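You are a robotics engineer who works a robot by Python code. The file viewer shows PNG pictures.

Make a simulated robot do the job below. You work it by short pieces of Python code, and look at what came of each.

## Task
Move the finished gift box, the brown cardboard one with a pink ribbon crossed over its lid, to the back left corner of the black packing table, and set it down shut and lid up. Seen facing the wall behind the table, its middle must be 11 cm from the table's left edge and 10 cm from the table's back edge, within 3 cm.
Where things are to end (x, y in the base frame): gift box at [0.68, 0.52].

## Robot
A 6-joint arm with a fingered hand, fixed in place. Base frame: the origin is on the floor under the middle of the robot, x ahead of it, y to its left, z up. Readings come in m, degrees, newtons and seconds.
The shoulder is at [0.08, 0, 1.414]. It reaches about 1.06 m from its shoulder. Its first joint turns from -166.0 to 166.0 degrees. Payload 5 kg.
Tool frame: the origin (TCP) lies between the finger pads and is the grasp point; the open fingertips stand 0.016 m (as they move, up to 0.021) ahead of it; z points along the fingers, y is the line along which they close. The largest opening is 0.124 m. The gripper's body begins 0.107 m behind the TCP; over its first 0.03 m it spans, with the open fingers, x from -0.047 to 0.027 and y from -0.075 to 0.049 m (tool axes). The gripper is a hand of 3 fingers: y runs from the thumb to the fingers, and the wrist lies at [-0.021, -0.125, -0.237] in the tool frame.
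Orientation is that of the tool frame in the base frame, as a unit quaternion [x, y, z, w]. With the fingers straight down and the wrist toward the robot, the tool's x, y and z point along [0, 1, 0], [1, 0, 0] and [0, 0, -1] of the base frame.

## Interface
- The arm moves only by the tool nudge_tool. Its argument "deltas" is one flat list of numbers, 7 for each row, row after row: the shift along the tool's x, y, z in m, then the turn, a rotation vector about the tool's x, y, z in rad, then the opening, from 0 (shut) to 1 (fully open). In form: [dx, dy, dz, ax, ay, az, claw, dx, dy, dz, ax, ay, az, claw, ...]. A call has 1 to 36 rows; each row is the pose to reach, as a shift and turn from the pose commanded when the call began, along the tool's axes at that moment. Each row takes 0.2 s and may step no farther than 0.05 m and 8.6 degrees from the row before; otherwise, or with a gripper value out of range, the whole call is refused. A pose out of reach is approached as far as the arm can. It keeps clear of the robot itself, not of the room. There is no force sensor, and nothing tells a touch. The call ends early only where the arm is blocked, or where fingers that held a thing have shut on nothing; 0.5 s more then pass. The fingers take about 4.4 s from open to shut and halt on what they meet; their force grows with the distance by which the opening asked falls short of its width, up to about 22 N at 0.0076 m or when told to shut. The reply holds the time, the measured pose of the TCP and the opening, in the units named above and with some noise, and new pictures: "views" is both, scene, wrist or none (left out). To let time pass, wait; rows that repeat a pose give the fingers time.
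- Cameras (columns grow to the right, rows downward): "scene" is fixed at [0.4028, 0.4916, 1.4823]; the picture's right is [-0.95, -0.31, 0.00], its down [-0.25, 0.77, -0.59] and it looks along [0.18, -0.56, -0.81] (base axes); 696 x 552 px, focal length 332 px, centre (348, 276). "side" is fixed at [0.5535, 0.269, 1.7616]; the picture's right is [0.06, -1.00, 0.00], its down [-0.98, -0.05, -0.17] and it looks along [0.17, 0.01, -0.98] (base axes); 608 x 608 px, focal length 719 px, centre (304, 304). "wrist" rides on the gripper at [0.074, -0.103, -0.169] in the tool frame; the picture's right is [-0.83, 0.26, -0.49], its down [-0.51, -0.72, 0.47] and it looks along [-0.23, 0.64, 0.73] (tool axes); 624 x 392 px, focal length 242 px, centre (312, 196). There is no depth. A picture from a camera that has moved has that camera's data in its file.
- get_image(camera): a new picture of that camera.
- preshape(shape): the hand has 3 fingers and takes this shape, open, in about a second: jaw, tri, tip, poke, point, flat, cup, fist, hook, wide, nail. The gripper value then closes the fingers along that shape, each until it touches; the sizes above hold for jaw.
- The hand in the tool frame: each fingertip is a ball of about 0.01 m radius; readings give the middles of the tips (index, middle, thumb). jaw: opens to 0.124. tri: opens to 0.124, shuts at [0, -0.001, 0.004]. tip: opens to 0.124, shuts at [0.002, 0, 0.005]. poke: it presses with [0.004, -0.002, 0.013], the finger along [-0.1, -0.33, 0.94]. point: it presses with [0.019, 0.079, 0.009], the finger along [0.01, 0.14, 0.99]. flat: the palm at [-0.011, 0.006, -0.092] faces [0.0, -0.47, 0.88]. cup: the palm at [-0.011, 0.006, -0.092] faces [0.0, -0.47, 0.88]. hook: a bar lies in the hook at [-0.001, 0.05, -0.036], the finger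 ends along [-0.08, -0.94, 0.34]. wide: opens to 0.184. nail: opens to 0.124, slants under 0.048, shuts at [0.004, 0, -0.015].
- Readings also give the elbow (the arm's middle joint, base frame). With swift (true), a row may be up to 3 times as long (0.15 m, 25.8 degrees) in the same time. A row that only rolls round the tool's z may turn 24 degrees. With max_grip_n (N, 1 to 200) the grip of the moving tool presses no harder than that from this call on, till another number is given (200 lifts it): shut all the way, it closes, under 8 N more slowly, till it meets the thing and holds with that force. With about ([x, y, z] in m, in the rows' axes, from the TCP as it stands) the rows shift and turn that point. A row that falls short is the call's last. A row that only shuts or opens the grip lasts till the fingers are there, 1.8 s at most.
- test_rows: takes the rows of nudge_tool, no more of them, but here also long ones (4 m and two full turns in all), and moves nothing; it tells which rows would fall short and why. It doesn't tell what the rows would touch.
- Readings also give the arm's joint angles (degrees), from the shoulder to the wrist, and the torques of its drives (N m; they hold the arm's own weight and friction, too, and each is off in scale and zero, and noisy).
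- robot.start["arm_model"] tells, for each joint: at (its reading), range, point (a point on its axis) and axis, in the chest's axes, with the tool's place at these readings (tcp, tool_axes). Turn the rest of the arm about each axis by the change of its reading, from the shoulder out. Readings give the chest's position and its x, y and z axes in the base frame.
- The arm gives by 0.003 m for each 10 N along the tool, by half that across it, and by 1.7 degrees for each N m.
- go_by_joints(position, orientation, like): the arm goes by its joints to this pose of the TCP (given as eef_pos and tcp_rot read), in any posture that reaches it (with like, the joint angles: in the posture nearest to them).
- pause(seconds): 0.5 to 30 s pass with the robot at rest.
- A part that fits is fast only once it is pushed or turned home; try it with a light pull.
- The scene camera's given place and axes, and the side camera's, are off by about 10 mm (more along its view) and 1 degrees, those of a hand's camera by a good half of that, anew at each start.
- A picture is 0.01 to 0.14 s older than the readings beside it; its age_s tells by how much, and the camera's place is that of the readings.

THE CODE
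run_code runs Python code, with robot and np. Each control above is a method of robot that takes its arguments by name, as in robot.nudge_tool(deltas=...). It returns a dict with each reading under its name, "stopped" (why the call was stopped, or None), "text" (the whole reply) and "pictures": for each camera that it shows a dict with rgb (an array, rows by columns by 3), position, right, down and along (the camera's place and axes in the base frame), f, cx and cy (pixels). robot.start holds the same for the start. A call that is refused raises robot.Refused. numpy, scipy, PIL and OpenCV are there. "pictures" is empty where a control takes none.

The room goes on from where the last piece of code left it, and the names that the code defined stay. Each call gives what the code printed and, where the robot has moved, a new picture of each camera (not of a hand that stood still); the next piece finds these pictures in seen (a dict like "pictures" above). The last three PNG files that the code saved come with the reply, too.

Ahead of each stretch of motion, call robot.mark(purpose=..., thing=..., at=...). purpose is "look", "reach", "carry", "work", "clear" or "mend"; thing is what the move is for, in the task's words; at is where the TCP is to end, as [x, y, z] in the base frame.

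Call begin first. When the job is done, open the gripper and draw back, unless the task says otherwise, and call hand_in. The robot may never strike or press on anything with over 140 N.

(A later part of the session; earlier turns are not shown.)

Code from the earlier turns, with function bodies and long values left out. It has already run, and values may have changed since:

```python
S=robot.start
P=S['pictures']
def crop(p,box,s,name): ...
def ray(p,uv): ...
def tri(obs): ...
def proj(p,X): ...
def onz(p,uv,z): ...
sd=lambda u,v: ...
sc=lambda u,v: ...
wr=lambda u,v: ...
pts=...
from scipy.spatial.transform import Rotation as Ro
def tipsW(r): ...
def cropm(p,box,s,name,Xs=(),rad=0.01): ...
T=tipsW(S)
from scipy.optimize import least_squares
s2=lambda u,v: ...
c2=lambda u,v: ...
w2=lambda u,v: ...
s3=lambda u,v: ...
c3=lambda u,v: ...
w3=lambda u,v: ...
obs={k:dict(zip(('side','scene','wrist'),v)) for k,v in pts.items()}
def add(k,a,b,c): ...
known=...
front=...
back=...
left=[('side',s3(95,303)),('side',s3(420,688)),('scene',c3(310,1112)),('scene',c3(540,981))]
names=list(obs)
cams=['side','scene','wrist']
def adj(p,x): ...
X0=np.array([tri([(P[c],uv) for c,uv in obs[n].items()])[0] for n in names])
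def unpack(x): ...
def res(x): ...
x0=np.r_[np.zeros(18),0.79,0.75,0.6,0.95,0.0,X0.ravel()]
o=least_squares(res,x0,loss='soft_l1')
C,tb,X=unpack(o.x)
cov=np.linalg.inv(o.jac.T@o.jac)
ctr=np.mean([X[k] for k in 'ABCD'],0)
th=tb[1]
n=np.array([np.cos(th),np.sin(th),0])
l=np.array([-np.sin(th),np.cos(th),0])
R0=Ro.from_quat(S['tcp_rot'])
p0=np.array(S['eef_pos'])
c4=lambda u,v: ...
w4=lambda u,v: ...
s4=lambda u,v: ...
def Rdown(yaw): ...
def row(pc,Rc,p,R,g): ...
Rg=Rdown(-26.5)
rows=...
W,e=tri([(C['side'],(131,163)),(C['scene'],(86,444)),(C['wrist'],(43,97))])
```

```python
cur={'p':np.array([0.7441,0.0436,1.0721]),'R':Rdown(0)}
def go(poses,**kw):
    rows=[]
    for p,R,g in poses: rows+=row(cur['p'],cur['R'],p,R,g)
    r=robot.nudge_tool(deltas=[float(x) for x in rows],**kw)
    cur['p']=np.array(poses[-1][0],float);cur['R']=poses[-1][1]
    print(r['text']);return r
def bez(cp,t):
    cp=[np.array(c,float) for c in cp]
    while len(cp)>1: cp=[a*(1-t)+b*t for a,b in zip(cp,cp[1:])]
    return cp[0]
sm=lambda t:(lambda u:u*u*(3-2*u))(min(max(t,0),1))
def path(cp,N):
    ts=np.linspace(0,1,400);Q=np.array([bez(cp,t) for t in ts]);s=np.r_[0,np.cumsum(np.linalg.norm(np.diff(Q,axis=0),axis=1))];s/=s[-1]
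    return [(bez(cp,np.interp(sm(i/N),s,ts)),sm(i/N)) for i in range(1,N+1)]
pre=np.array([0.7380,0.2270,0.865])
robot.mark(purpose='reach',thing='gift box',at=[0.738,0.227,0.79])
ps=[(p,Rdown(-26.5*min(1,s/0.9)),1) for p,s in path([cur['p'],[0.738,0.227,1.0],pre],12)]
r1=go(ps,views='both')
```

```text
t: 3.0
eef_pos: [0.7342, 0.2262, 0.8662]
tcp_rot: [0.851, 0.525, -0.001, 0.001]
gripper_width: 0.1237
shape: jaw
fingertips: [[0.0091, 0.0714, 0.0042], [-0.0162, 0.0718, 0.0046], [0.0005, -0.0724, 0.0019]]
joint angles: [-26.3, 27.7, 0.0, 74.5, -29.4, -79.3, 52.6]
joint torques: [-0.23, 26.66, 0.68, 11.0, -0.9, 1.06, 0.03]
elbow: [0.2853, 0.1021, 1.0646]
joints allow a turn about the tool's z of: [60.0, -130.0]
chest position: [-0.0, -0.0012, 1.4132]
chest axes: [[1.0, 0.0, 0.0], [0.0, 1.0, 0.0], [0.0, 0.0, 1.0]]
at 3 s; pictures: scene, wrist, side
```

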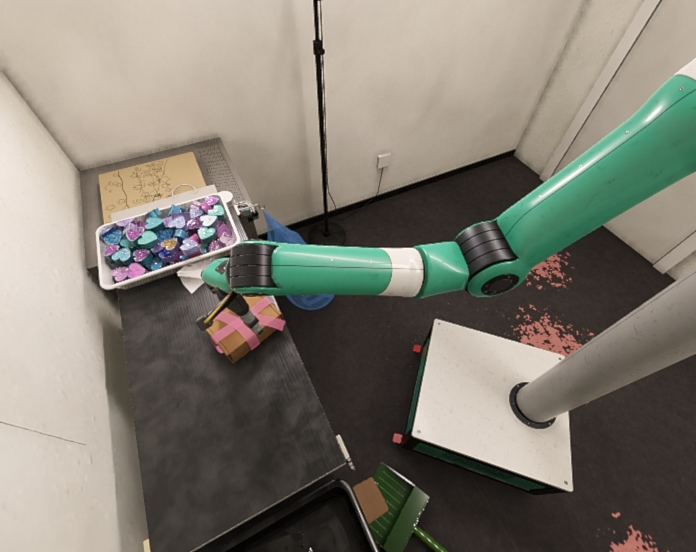

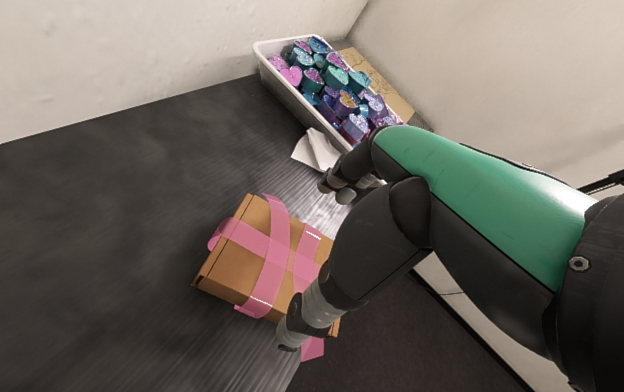

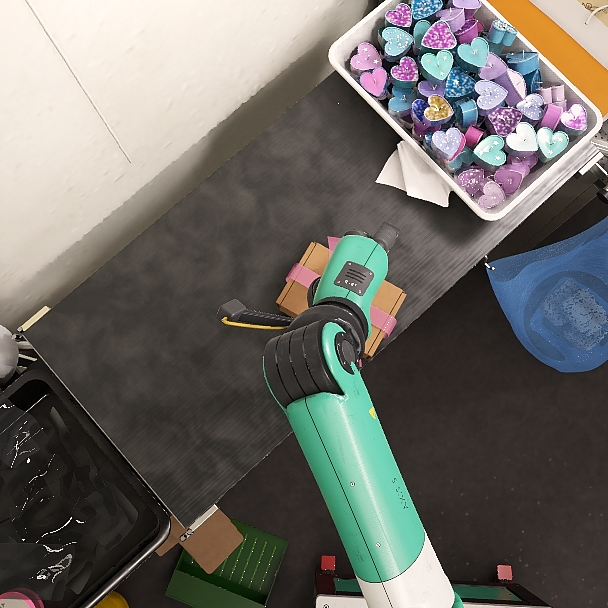

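```python
W1=seen['wrist'];print({a:b for a,b in W1.items() if a!='rgb'}, r1['pictures']['wrist']['position'])
cropm(W1,(170,130,370,380),5,'a.png',[X[k] for k in('A','B','C','D','Ab','Db','p1','r1','r2')],0.001)
for i in range(3):
    g=robot.get_image(camera='wrist');print(g.get('eef_pos'),g['pictures']['wrist']['position'])
```

```text
{'position': array([0.6758, 0.3392, 1.0348]), 'right': array([-0.1394, -0.8584,  0.4936]), 'down': array([-0.8716, -0.1302, -0.4727]), 'along': array([ 0.47  , -0.4961, -0.73  ]), 'f': 242.4, 'cx': 312.0, 'cy': 196.0, 'age_s': 0.104} [0.6758 0.3392 1.0348]
None [0.6758 0.3392 1.0348]
None [0.6758 0.3392 1.0348]
None [0.6758 0.3392 1.0348]
at 3 s; pictures: a.png
```

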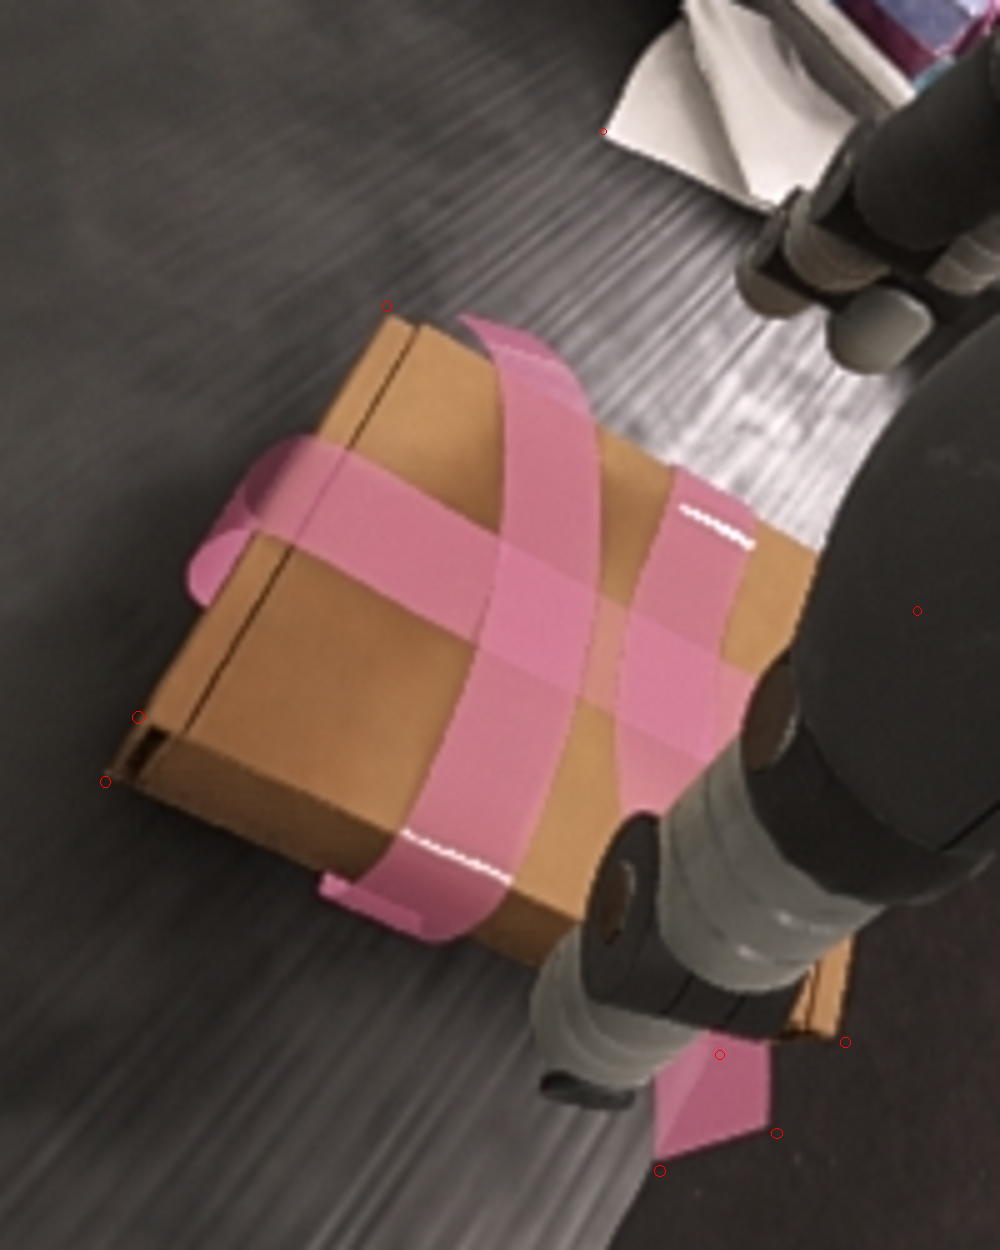

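```python
w5=lambda u,v:(170+u/5,130+v/5)
for k,uv in {'A':w5(142,718),'B':w5(388,313),'D':w5(836,1037),'Ab':w5(108,772),'p1':w5(603,135),'r1':w5(655,1160),'r2':w5(769,1126)}.items(): obs[k]['w1']=uv
def M(p): return np.array([p['right'],p['down'],p['along']]).T
Rrel=M(W1)@M(P['wrist']).T
def unpack(x):
    C={c:adj(P[c],x[6*i:6*i+6]) for i,c in enumerate(cams)}
    C['w1']=adj(W1,np.r_[Rrel@x[12:15],Rrel@x[15:18]])
    return C,x[18:23],dict(zip(names,x[23:].reshape(-1,3)))
o=least_squares(res,o.x,loss='soft_l1')
C,tb,X=unpack(o.x)
print(o.cost,len(o.fun));print(o.x[:18].reshape(3,6));print(tb,np.degrees(tb[1]))
cov=np.linalg.inv(o.jac.T@o.jac);print('sd',np.sqrt(np.diag(cov))[18:26])
ctr=np.mean([X[k] for k in 'ABCD'],0);print('ctr',ctr)
for a,b in('AB','DC','DA','CB'):
    v=X[b]-X[a];print(a,b,np.linalg.norm(v),np.degrees(np.arctan2(v[1],v[0])))
th=tb[1];n=np.array([np.cos(th),np.sin(th),0]);l=np.array([-np.sin(th),np.cos(th),0])
print('goal',n*(tb[3]-0.10)+l*(tb[4]-0.11))
print(R0.inv().apply(P['wrist']['position']-p0), Ro.from_quat(r1['tcp_rot']).inv().apply(W1['position']-r1['eef_pos']), cur['R'].inv().apply(W1['position']-cur['p']))
```

```text
15.25957979244884 178
[[ 0.0005 -0.0003 -0.0117 -0.0025 -0.0087 -0.0015]
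 [ 0.0052  0.0014  0.0007  0.0053  0.0173  0.0057]
 [-0.0014  0.0015  0.0015 -0.0049  0.0012  0.0007]]
[ 0.7586  0.7889  0.5937  0.9463 -0.0094] 45.203209162754575
sd [0.0039 0.0054 0.0025 0.0027 0.0047 0.001  0.0012 0.0024]
ctr [0.7376 0.2258 0.8085]
A B 0.09626457772460496 -26.576070262259513
D C 0.0963344820698388 -26.333890340674717
D A 0.14617026983238735 63.48329466805221
C B 0.14576308971897253 63.51060963179526
goal [0.6811 0.5164 0.    ]
[ 0.0739 -0.1049 -0.1704] [ 0.0743 -0.1028 -0.1689] [ 0.0727 -0.1057 -0.1698]
at 3 s; pictures: none, as the robot has not moved
```

```python
gp=np.array([0.7392,0.2272,0.795])
robot.mark(purpose='reach',thing='gift box',at=[float(v) for v in gp])
ps=[(p,Rdown(-26.5),1) for p,s in path([cur['p'],gp],5)]+[(gp,Rdown(-26.5),0)]
r2=go(ps,views='both',max_grip_n=14)
crop(r2['pictures']['wrist'],(170,100,420,380),4,'a.png')
crop(r2['pictures']['scene'],(180,260,310,380),8,'b.png')
```

```text
t: 6.0
eef_pos: [0.7381, 0.2267, 0.7953]
tcp_rot: [0.851, 0.525, -0.001, 0.001]
gripper_width: 0.095
shape: jaw
fingertips: [[0.0085, 0.0581, 0.0042], [-0.0161, 0.0597, 0.0051], [0.0006, -0.059, 0.0027]]
joint angles: [-26.3, 27.9, 0.0, 63.2, -30.9, -69.7, 58.3]
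joint torques: [-0.27, 27.73, 0.84, 10.76, -1.0, 0.9, 0.12]
elbow: [0.2854, 0.1017, 1.068]
joints allow a turn about the tool's z of: [40.0, -110.0]
chest position: [0.0001, -0.0011, 1.4132]
chest axes: [[1.0, 0.0, 0.0], [0.0, 1.0, 0.0], [0.0, 0.0, 1.0]]
at 6 s; pictures: scene, wrist, side, a.png, b.png
```

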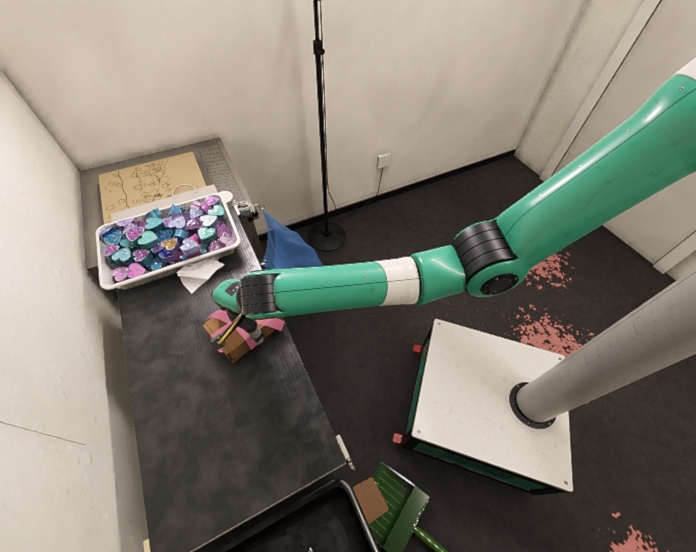

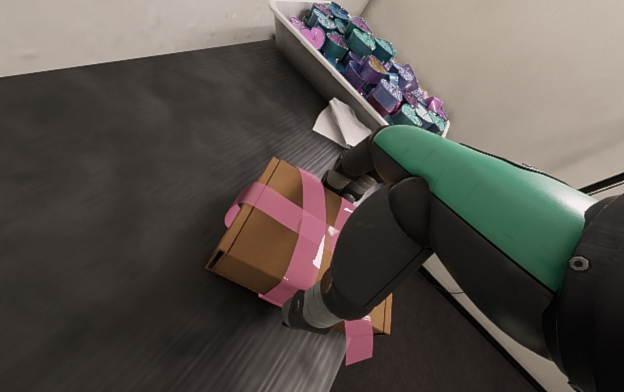

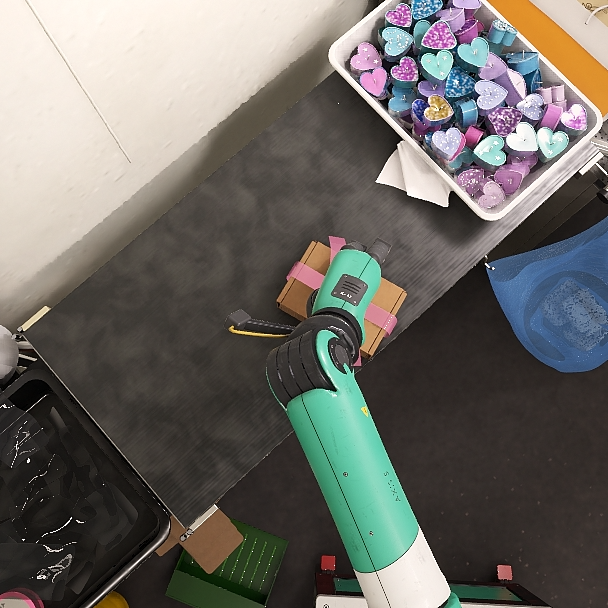

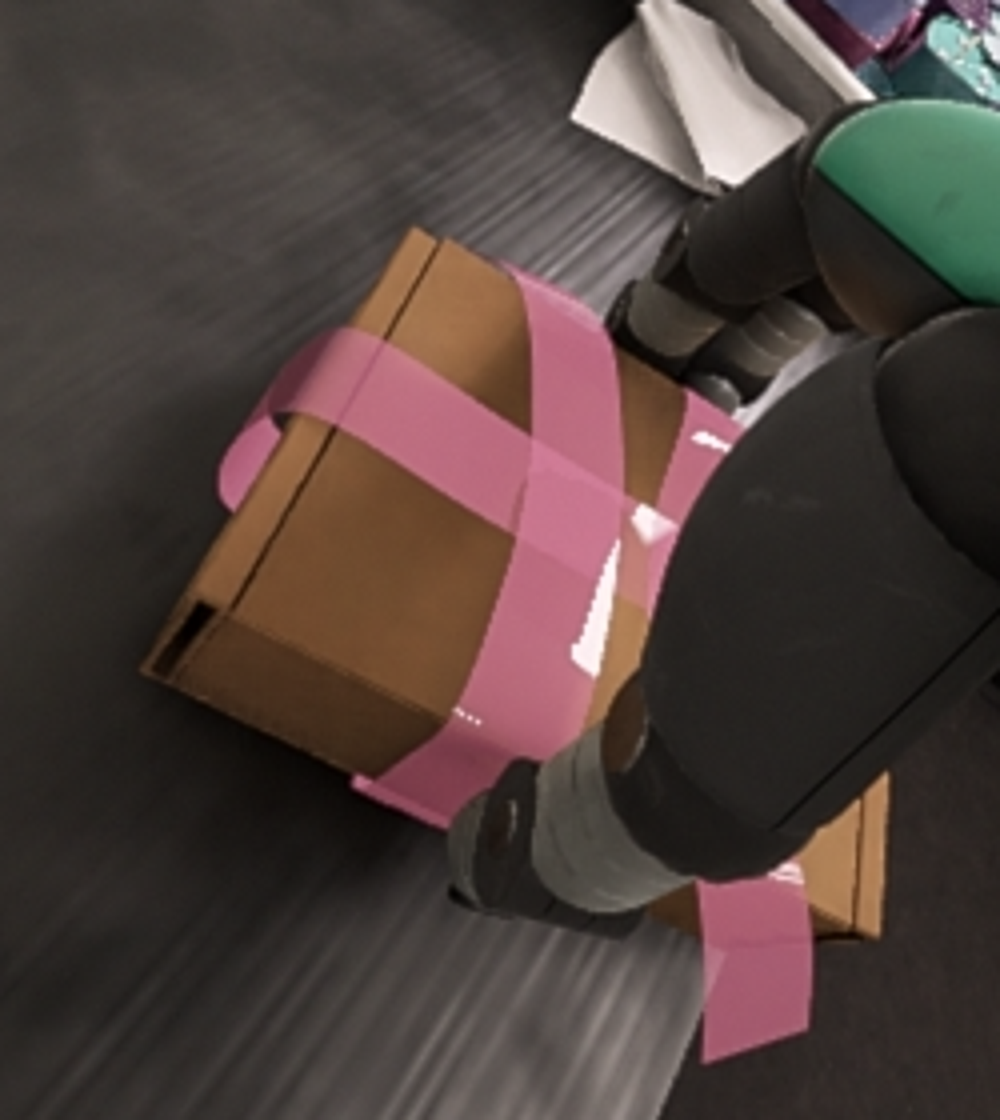

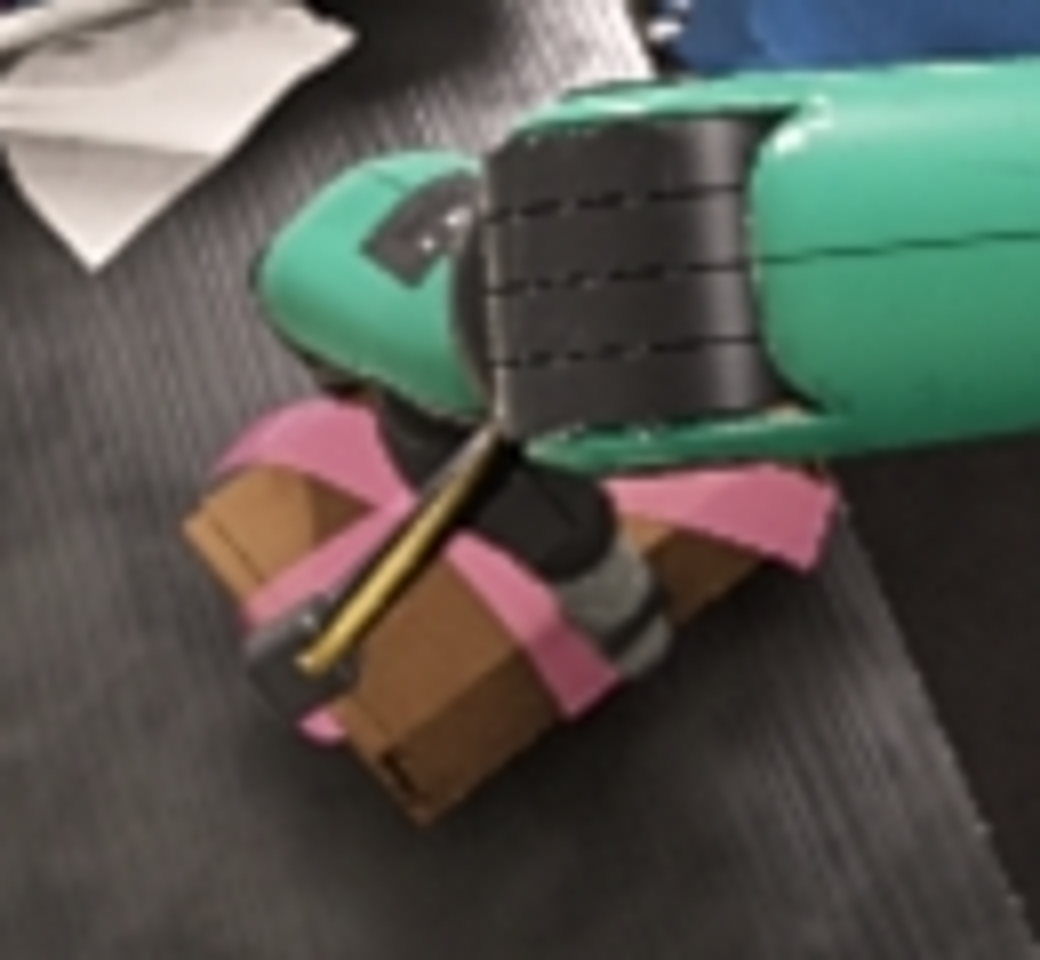

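```python
goal=np.array([0.681,0.518,0.795])
robot.mark(purpose='carry',thing='gift box',at=[float(v) for v in goal])
up=gp+[0,0.004,0.045]
ps=[(p,Rdown(-26.5),0) for p,s in path([gp,gp+[0,0,0.03],up],4)]
r3=go(ps,views='both')
crop(r3['pictures']['wrist'],(170,100,420,380),4,'a.png')
```

```text
t: 7.1
eef_pos: [0.7385, 0.2305, 0.8406]
tcp_rot: [0.851, 0.525, 0.0, 0.0]
gripper_width: 0.095
shape: jaw
fingertips: [[0.0085, 0.0581, 0.0042], [-0.0161, 0.0597, 0.0051], [0.0006, -0.059, 0.0027]]
joint angles: [-26.6, 28.1, 0.0, 70.0, -29.9, -75.8, 54.9]
joint torques: [-0.59, 28.13, 0.5, 10.6, -1.07, 0.97, 0.11]
elbow: [0.2891, 0.1038, 1.0684]
joints allow a turn about the tool's z of: [50.0, -120.0]
chest position: [-0.0, -0.0011, 1.4132]
chest axes: [[1.0, 0.0, 0.0], [0.0, 1.0, -0.0001], [0.0, 0.0001, 1.0]]
at 7 s; pictures: scene, wrist, side, a.png
```

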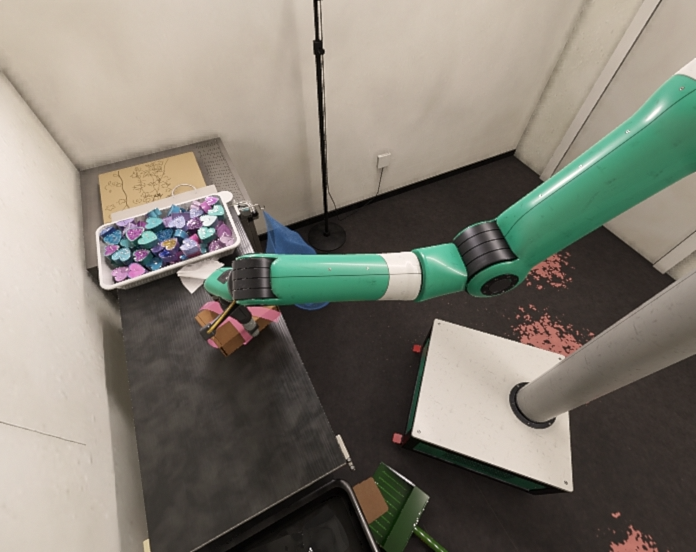

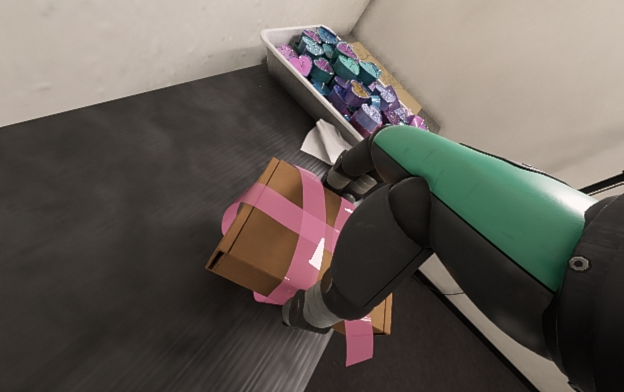

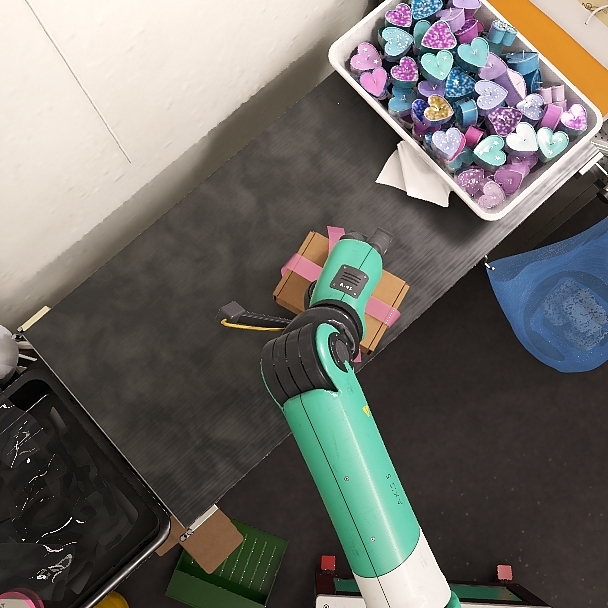

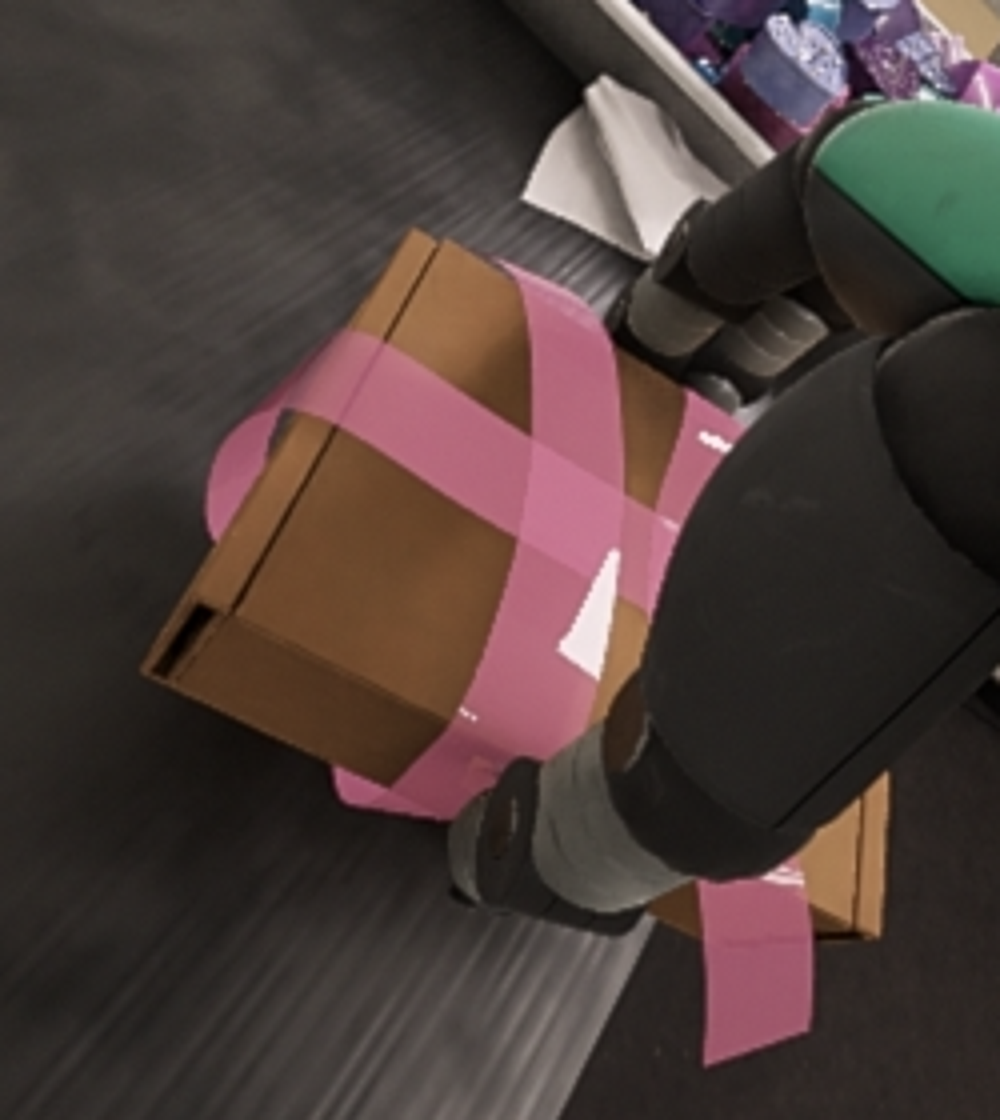

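```python
goal=np.array([0.6815,0.5185,0.7945])
robot.mark(purpose='carry',thing='gift box',at=[float(v) for v in goal])
cp=[up,up+[0,0.03,0.03],[0.70,0.45,0.875],goal+[0,0,0.085],goal+[0,0,0.05],goal]
ps=[(p,Rdown(-26.5+71.7*min(1,s/0.86)),0) for p,s in path(cp,22)]
rows=[]
for p,R,g in ps: rows+=row(cur['p'],cur['R'],p,R,g)
t=robot.test_rows(deltas=[float(x) for x in rows])['text'];print(t)
print(np.array([p for p,_,_ in ps]))
if t.startswith('every row'):
    r4=go(ps,views='both')
    crop(r4['pictures']['wrist'],(170,100,420,380),4,'a.png')
```

```text
every row is in reach
fingertips at the last pose, as now bent (base frame): [[0.715, 0.566, 0.791], [0.734, 0.55, 0.791], [0.639, 0.477, 0.793]]
[[0.7392 0.2327 0.8414]
 [0.7388 0.2377 0.8446]
 [0.7378 0.2463 0.8485]
 [0.7361 0.2581 0.8523]
 [0.7336 0.2728 0.8559]
 [0.7306 0.2899 0.8592]
 [0.7271 0.3089 0.862 ]
 [0.7231 0.3295 0.8645]
 [0.7187 0.3513 0.8665]
 [0.7141 0.3738 0.8679]
 [0.7093 0.3968 0.8687]
 [0.7043 0.4197 0.8688]
 [0.6994 0.4422 0.8677]
 [0.6945 0.4639 0.8652]
 [0.6899 0.4839 0.8604]
 [0.6858 0.501  0.852 ]
 [0.6831 0.5123 0.839 ]
 [0.6819 0.5169 0.8245]
 [0.6816 0.5182 0.812 ]
 [0.6815 0.5185 0.8025]
 [0.6815 0.5185 0.7966]
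 [0.6815 0.5185 0.7945]]
t: 11.8
eef_pos: [0.68, 0.5196, 0.7954]
tcp_rot: [0.383, 0.924, -0.001, 0.0]
gripper_width: 0.0955
shape: jaw
fingertips: [[0.0085, 0.0581, 0.0042], [-0.0161, 0.0597, 0.0051], [0.0006, -0.059, 0.0027]]
joint angles: [-38.2, 44.2, 0.0, 34.6, 6.2, -42.3, -10.2]
joint torques: [-0.38, 33.02, 0.9, 10.25, 0.29, 1.44, 0.11]
elbow: [0.3286, 0.196, 1.1477]
joints allow a turn about the tool's z of: [40.0, -10.0]
chest position: [-0.0, -0.0011, 1.4132]
chest axes: [[1.0, 0.0, 0.0], [0.0, 1.0, 0.0], [0.0, 0.0, 1.0]]
at 12 s; pictures: scene, wrist, side, a.png
```

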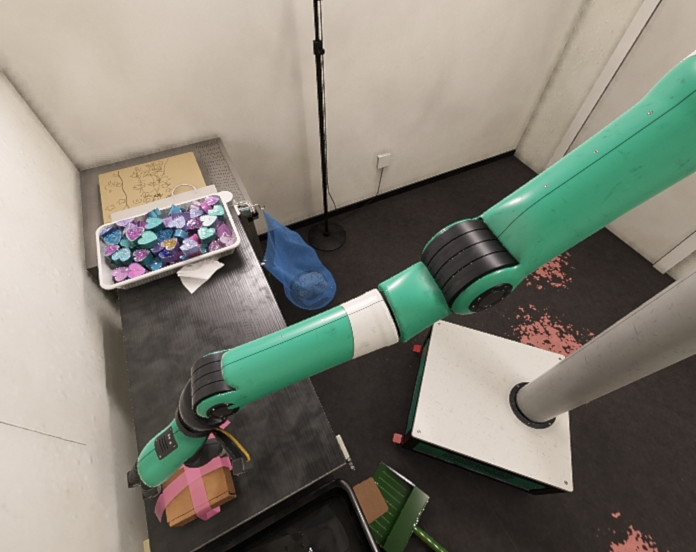

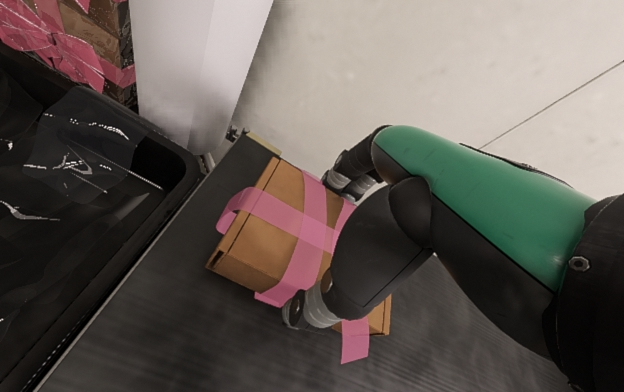

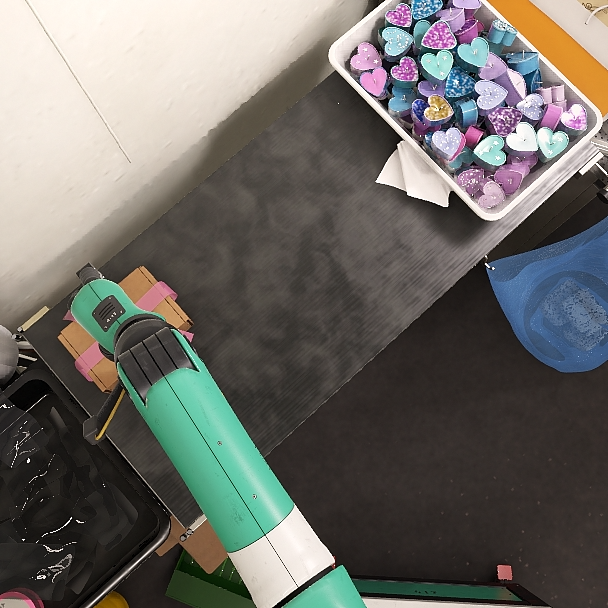

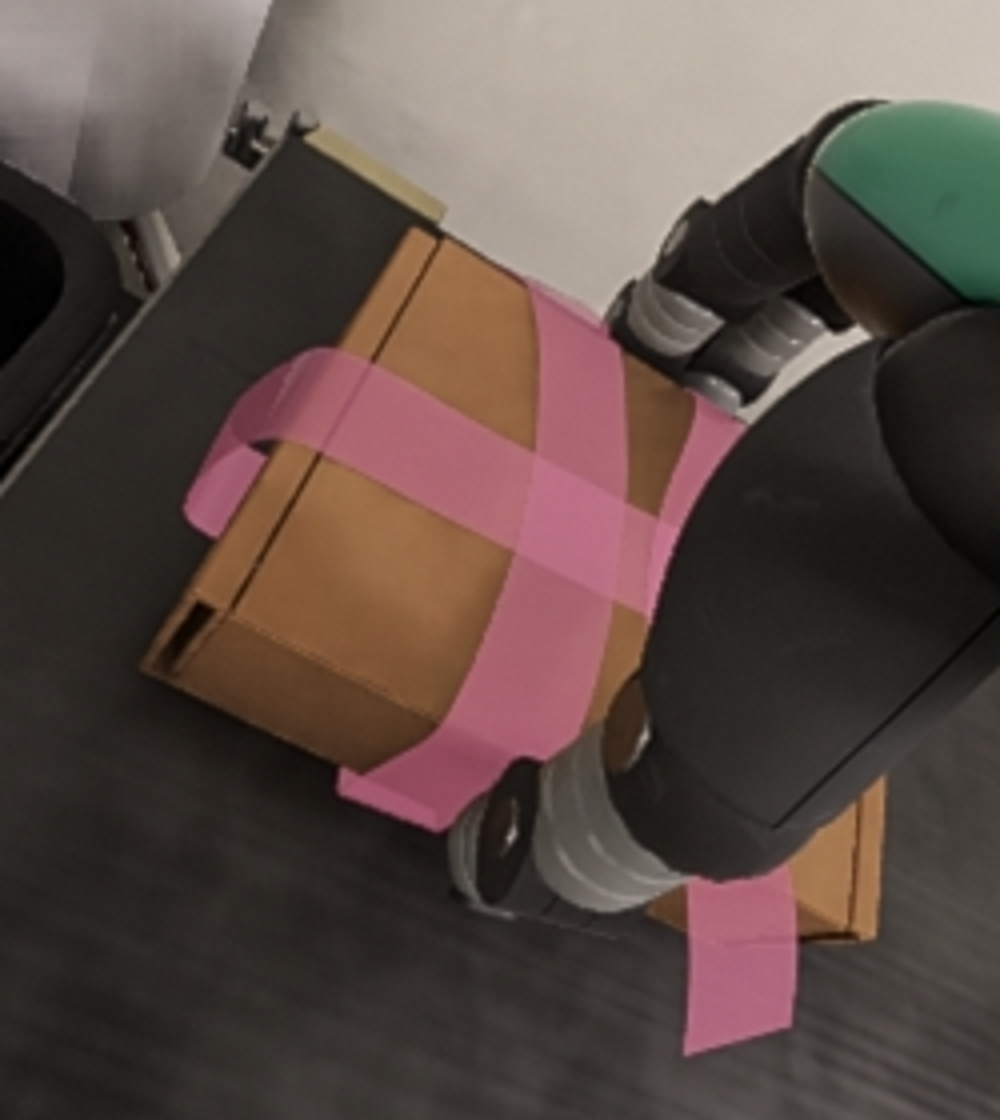

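```python
def wadj(W):
    Rr=M(W)@M(P['wrist']).T;return adj(W,np.r_[Rr@o.x[12:15],Rr@o.x[15:18]])
W4=wadj(r4['pictures']['wrist']);w6=lambda u,v:(170+u/4,100+v/4)
cor=onz(W4,w6(295,133),tb[0]);mid=(onz(W4,w6(415,227),ctr[2])+onz(W4,w6(877,938),ctr[2]))/2
dl,db=(cor-mid)@l,(cor-mid)@n;print(cor,mid,dl,db)
if abs(dl-0.11)<0.012 and abs(db-0.10)<0.012:
    end=goal+np.array([0,0,0.19])-n*0.09
    robot.mark(purpose='clear',thing='gift box',at=[float(v) for v in end])
    Rf=cur['R']
    ps=[(goal,Rf,1)]+[(p,Rf,1) for p,s in path([goal,goal+[0,0,0.1],goal+[0,0,0.15],end],10)]
    r5=go(ps,views='both')
    crop(r5['pictures']['side'],(0,230,230,440),5,'a.png')
    crop(r5['pictures']['scene'],(110,400,280,552),6,'b.png')
```

```text
[0.6746 0.6721 0.7586] [0.6823 0.5196 0.8085] 0.11295689439224026 0.10280897772152016
t: 15.3
eef_pos: [0.6179, 0.4551, 0.986]
tcp_rot: [0.383, 0.924, 0.0, 0.0]
gripper_width: 0.1238
shape: jaw
fingertips: [[0.0089, 0.0709, 0.0042], [-0.0163, 0.0719, 0.005], [-0.0009, -0.0731, 0.0015]]
joint angles: [-37.0, 30.2, 0.0, 89.6, 4.9, -83.1, -7.1]
joint torques: [-0.16, 27.97, 0.58, 10.25, 0.36, 1.26, 0.05]
elbow: [0.2734, 0.149, 1.0751]
joints allow a turn about the tool's z of: [120.0, -90.0]
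chest position: [0.0001, -0.0011, 1.4132]
chest axes: [[1.0, 0.0, -0.0001], [0.0, 1.0, -0.0001], [0.0001, 0.0001, 1.0]]
Traceback (most recent call last):
  File "code14", line 13, in <module>
    crop(r5['pictures']['side'],(0,230,230,440),5,'a.png')
         ~~~~~~~~~~~~~~^^^^^^^^
KeyError: 'side'
at 15 s; pictures: scene, wrist, side
```

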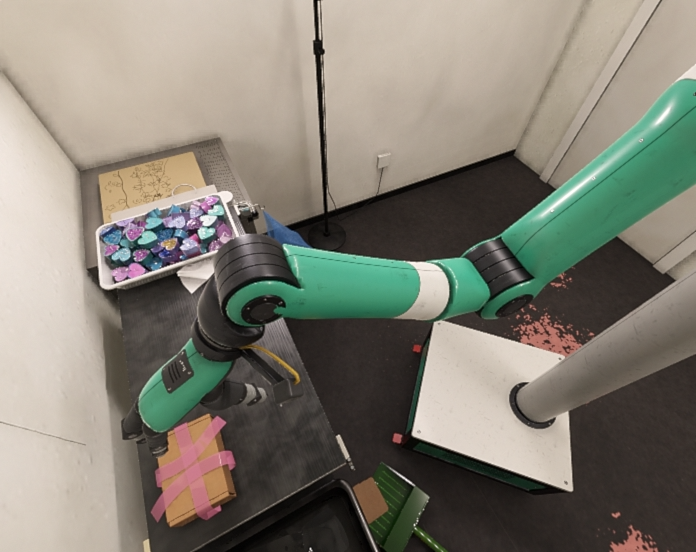

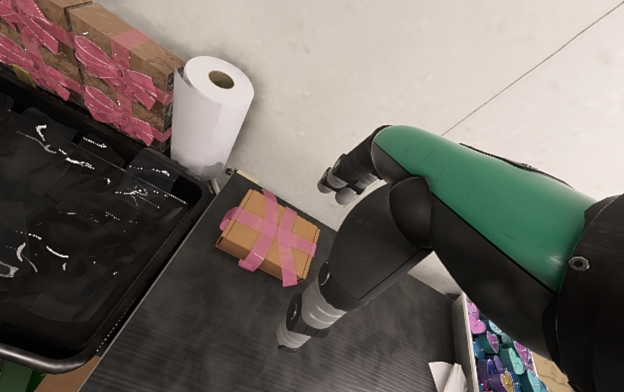

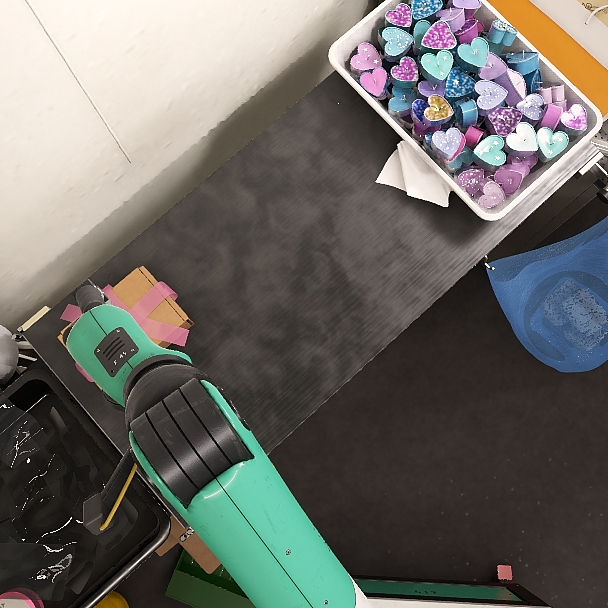

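```python
W5=wadj(seen['wrist']);SC=dict(C['scene']);SC['rgb']=seen['scene']['rgb']
g0=np.array([0.68,0.52,ctr[2]])
K=[g0+a*0.048*n+b*0.073*l for a in(-1,1) for b in(-1,1)]+[np.array([0.68,0.52,tb[0]])+0.1*n+0.11*l]
cropm(W5,(195,155,345,305),6,'a.png',K,0.002)
cropm(SC,(120,400,270,552),6,'b.png',K,0.002)
```

```text
at 15 s; pictures: a.png, b.png
```

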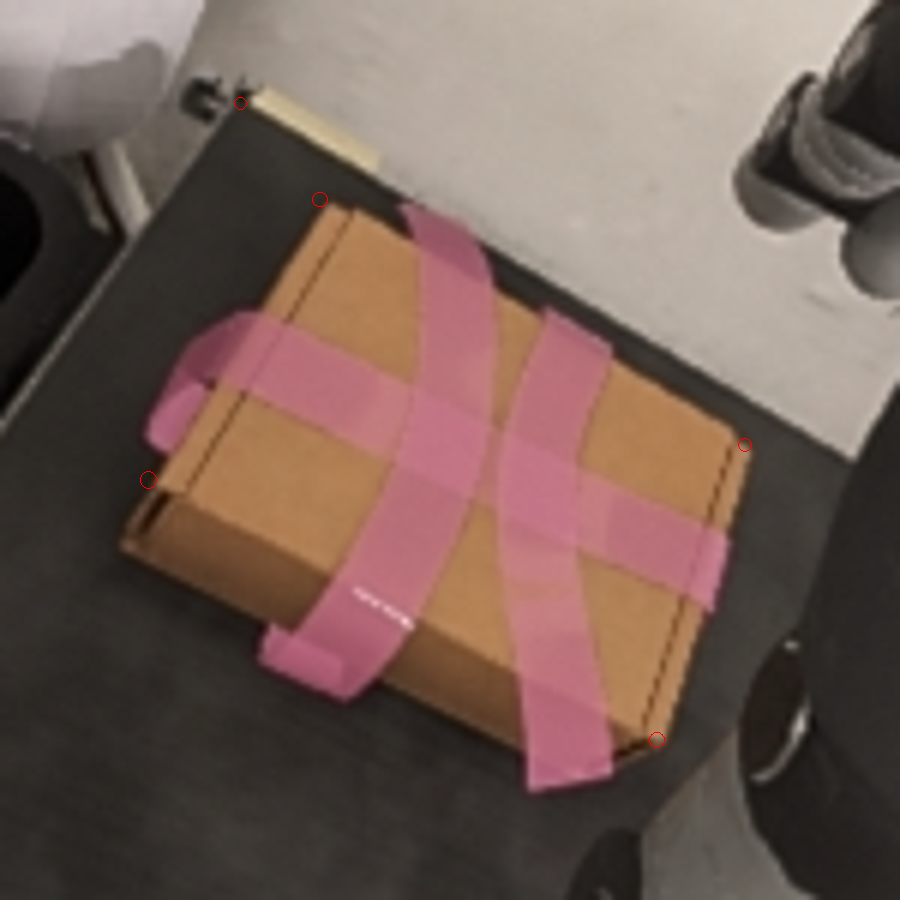

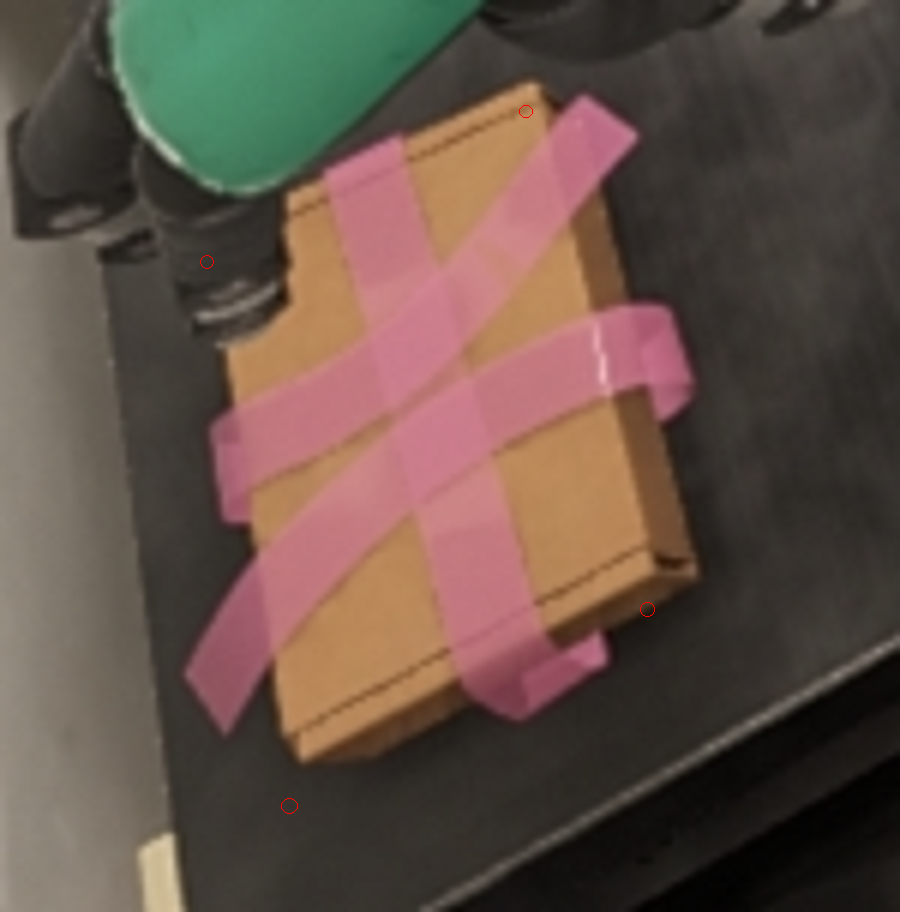

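Request:
hand_in()

```text
Handed in.
```

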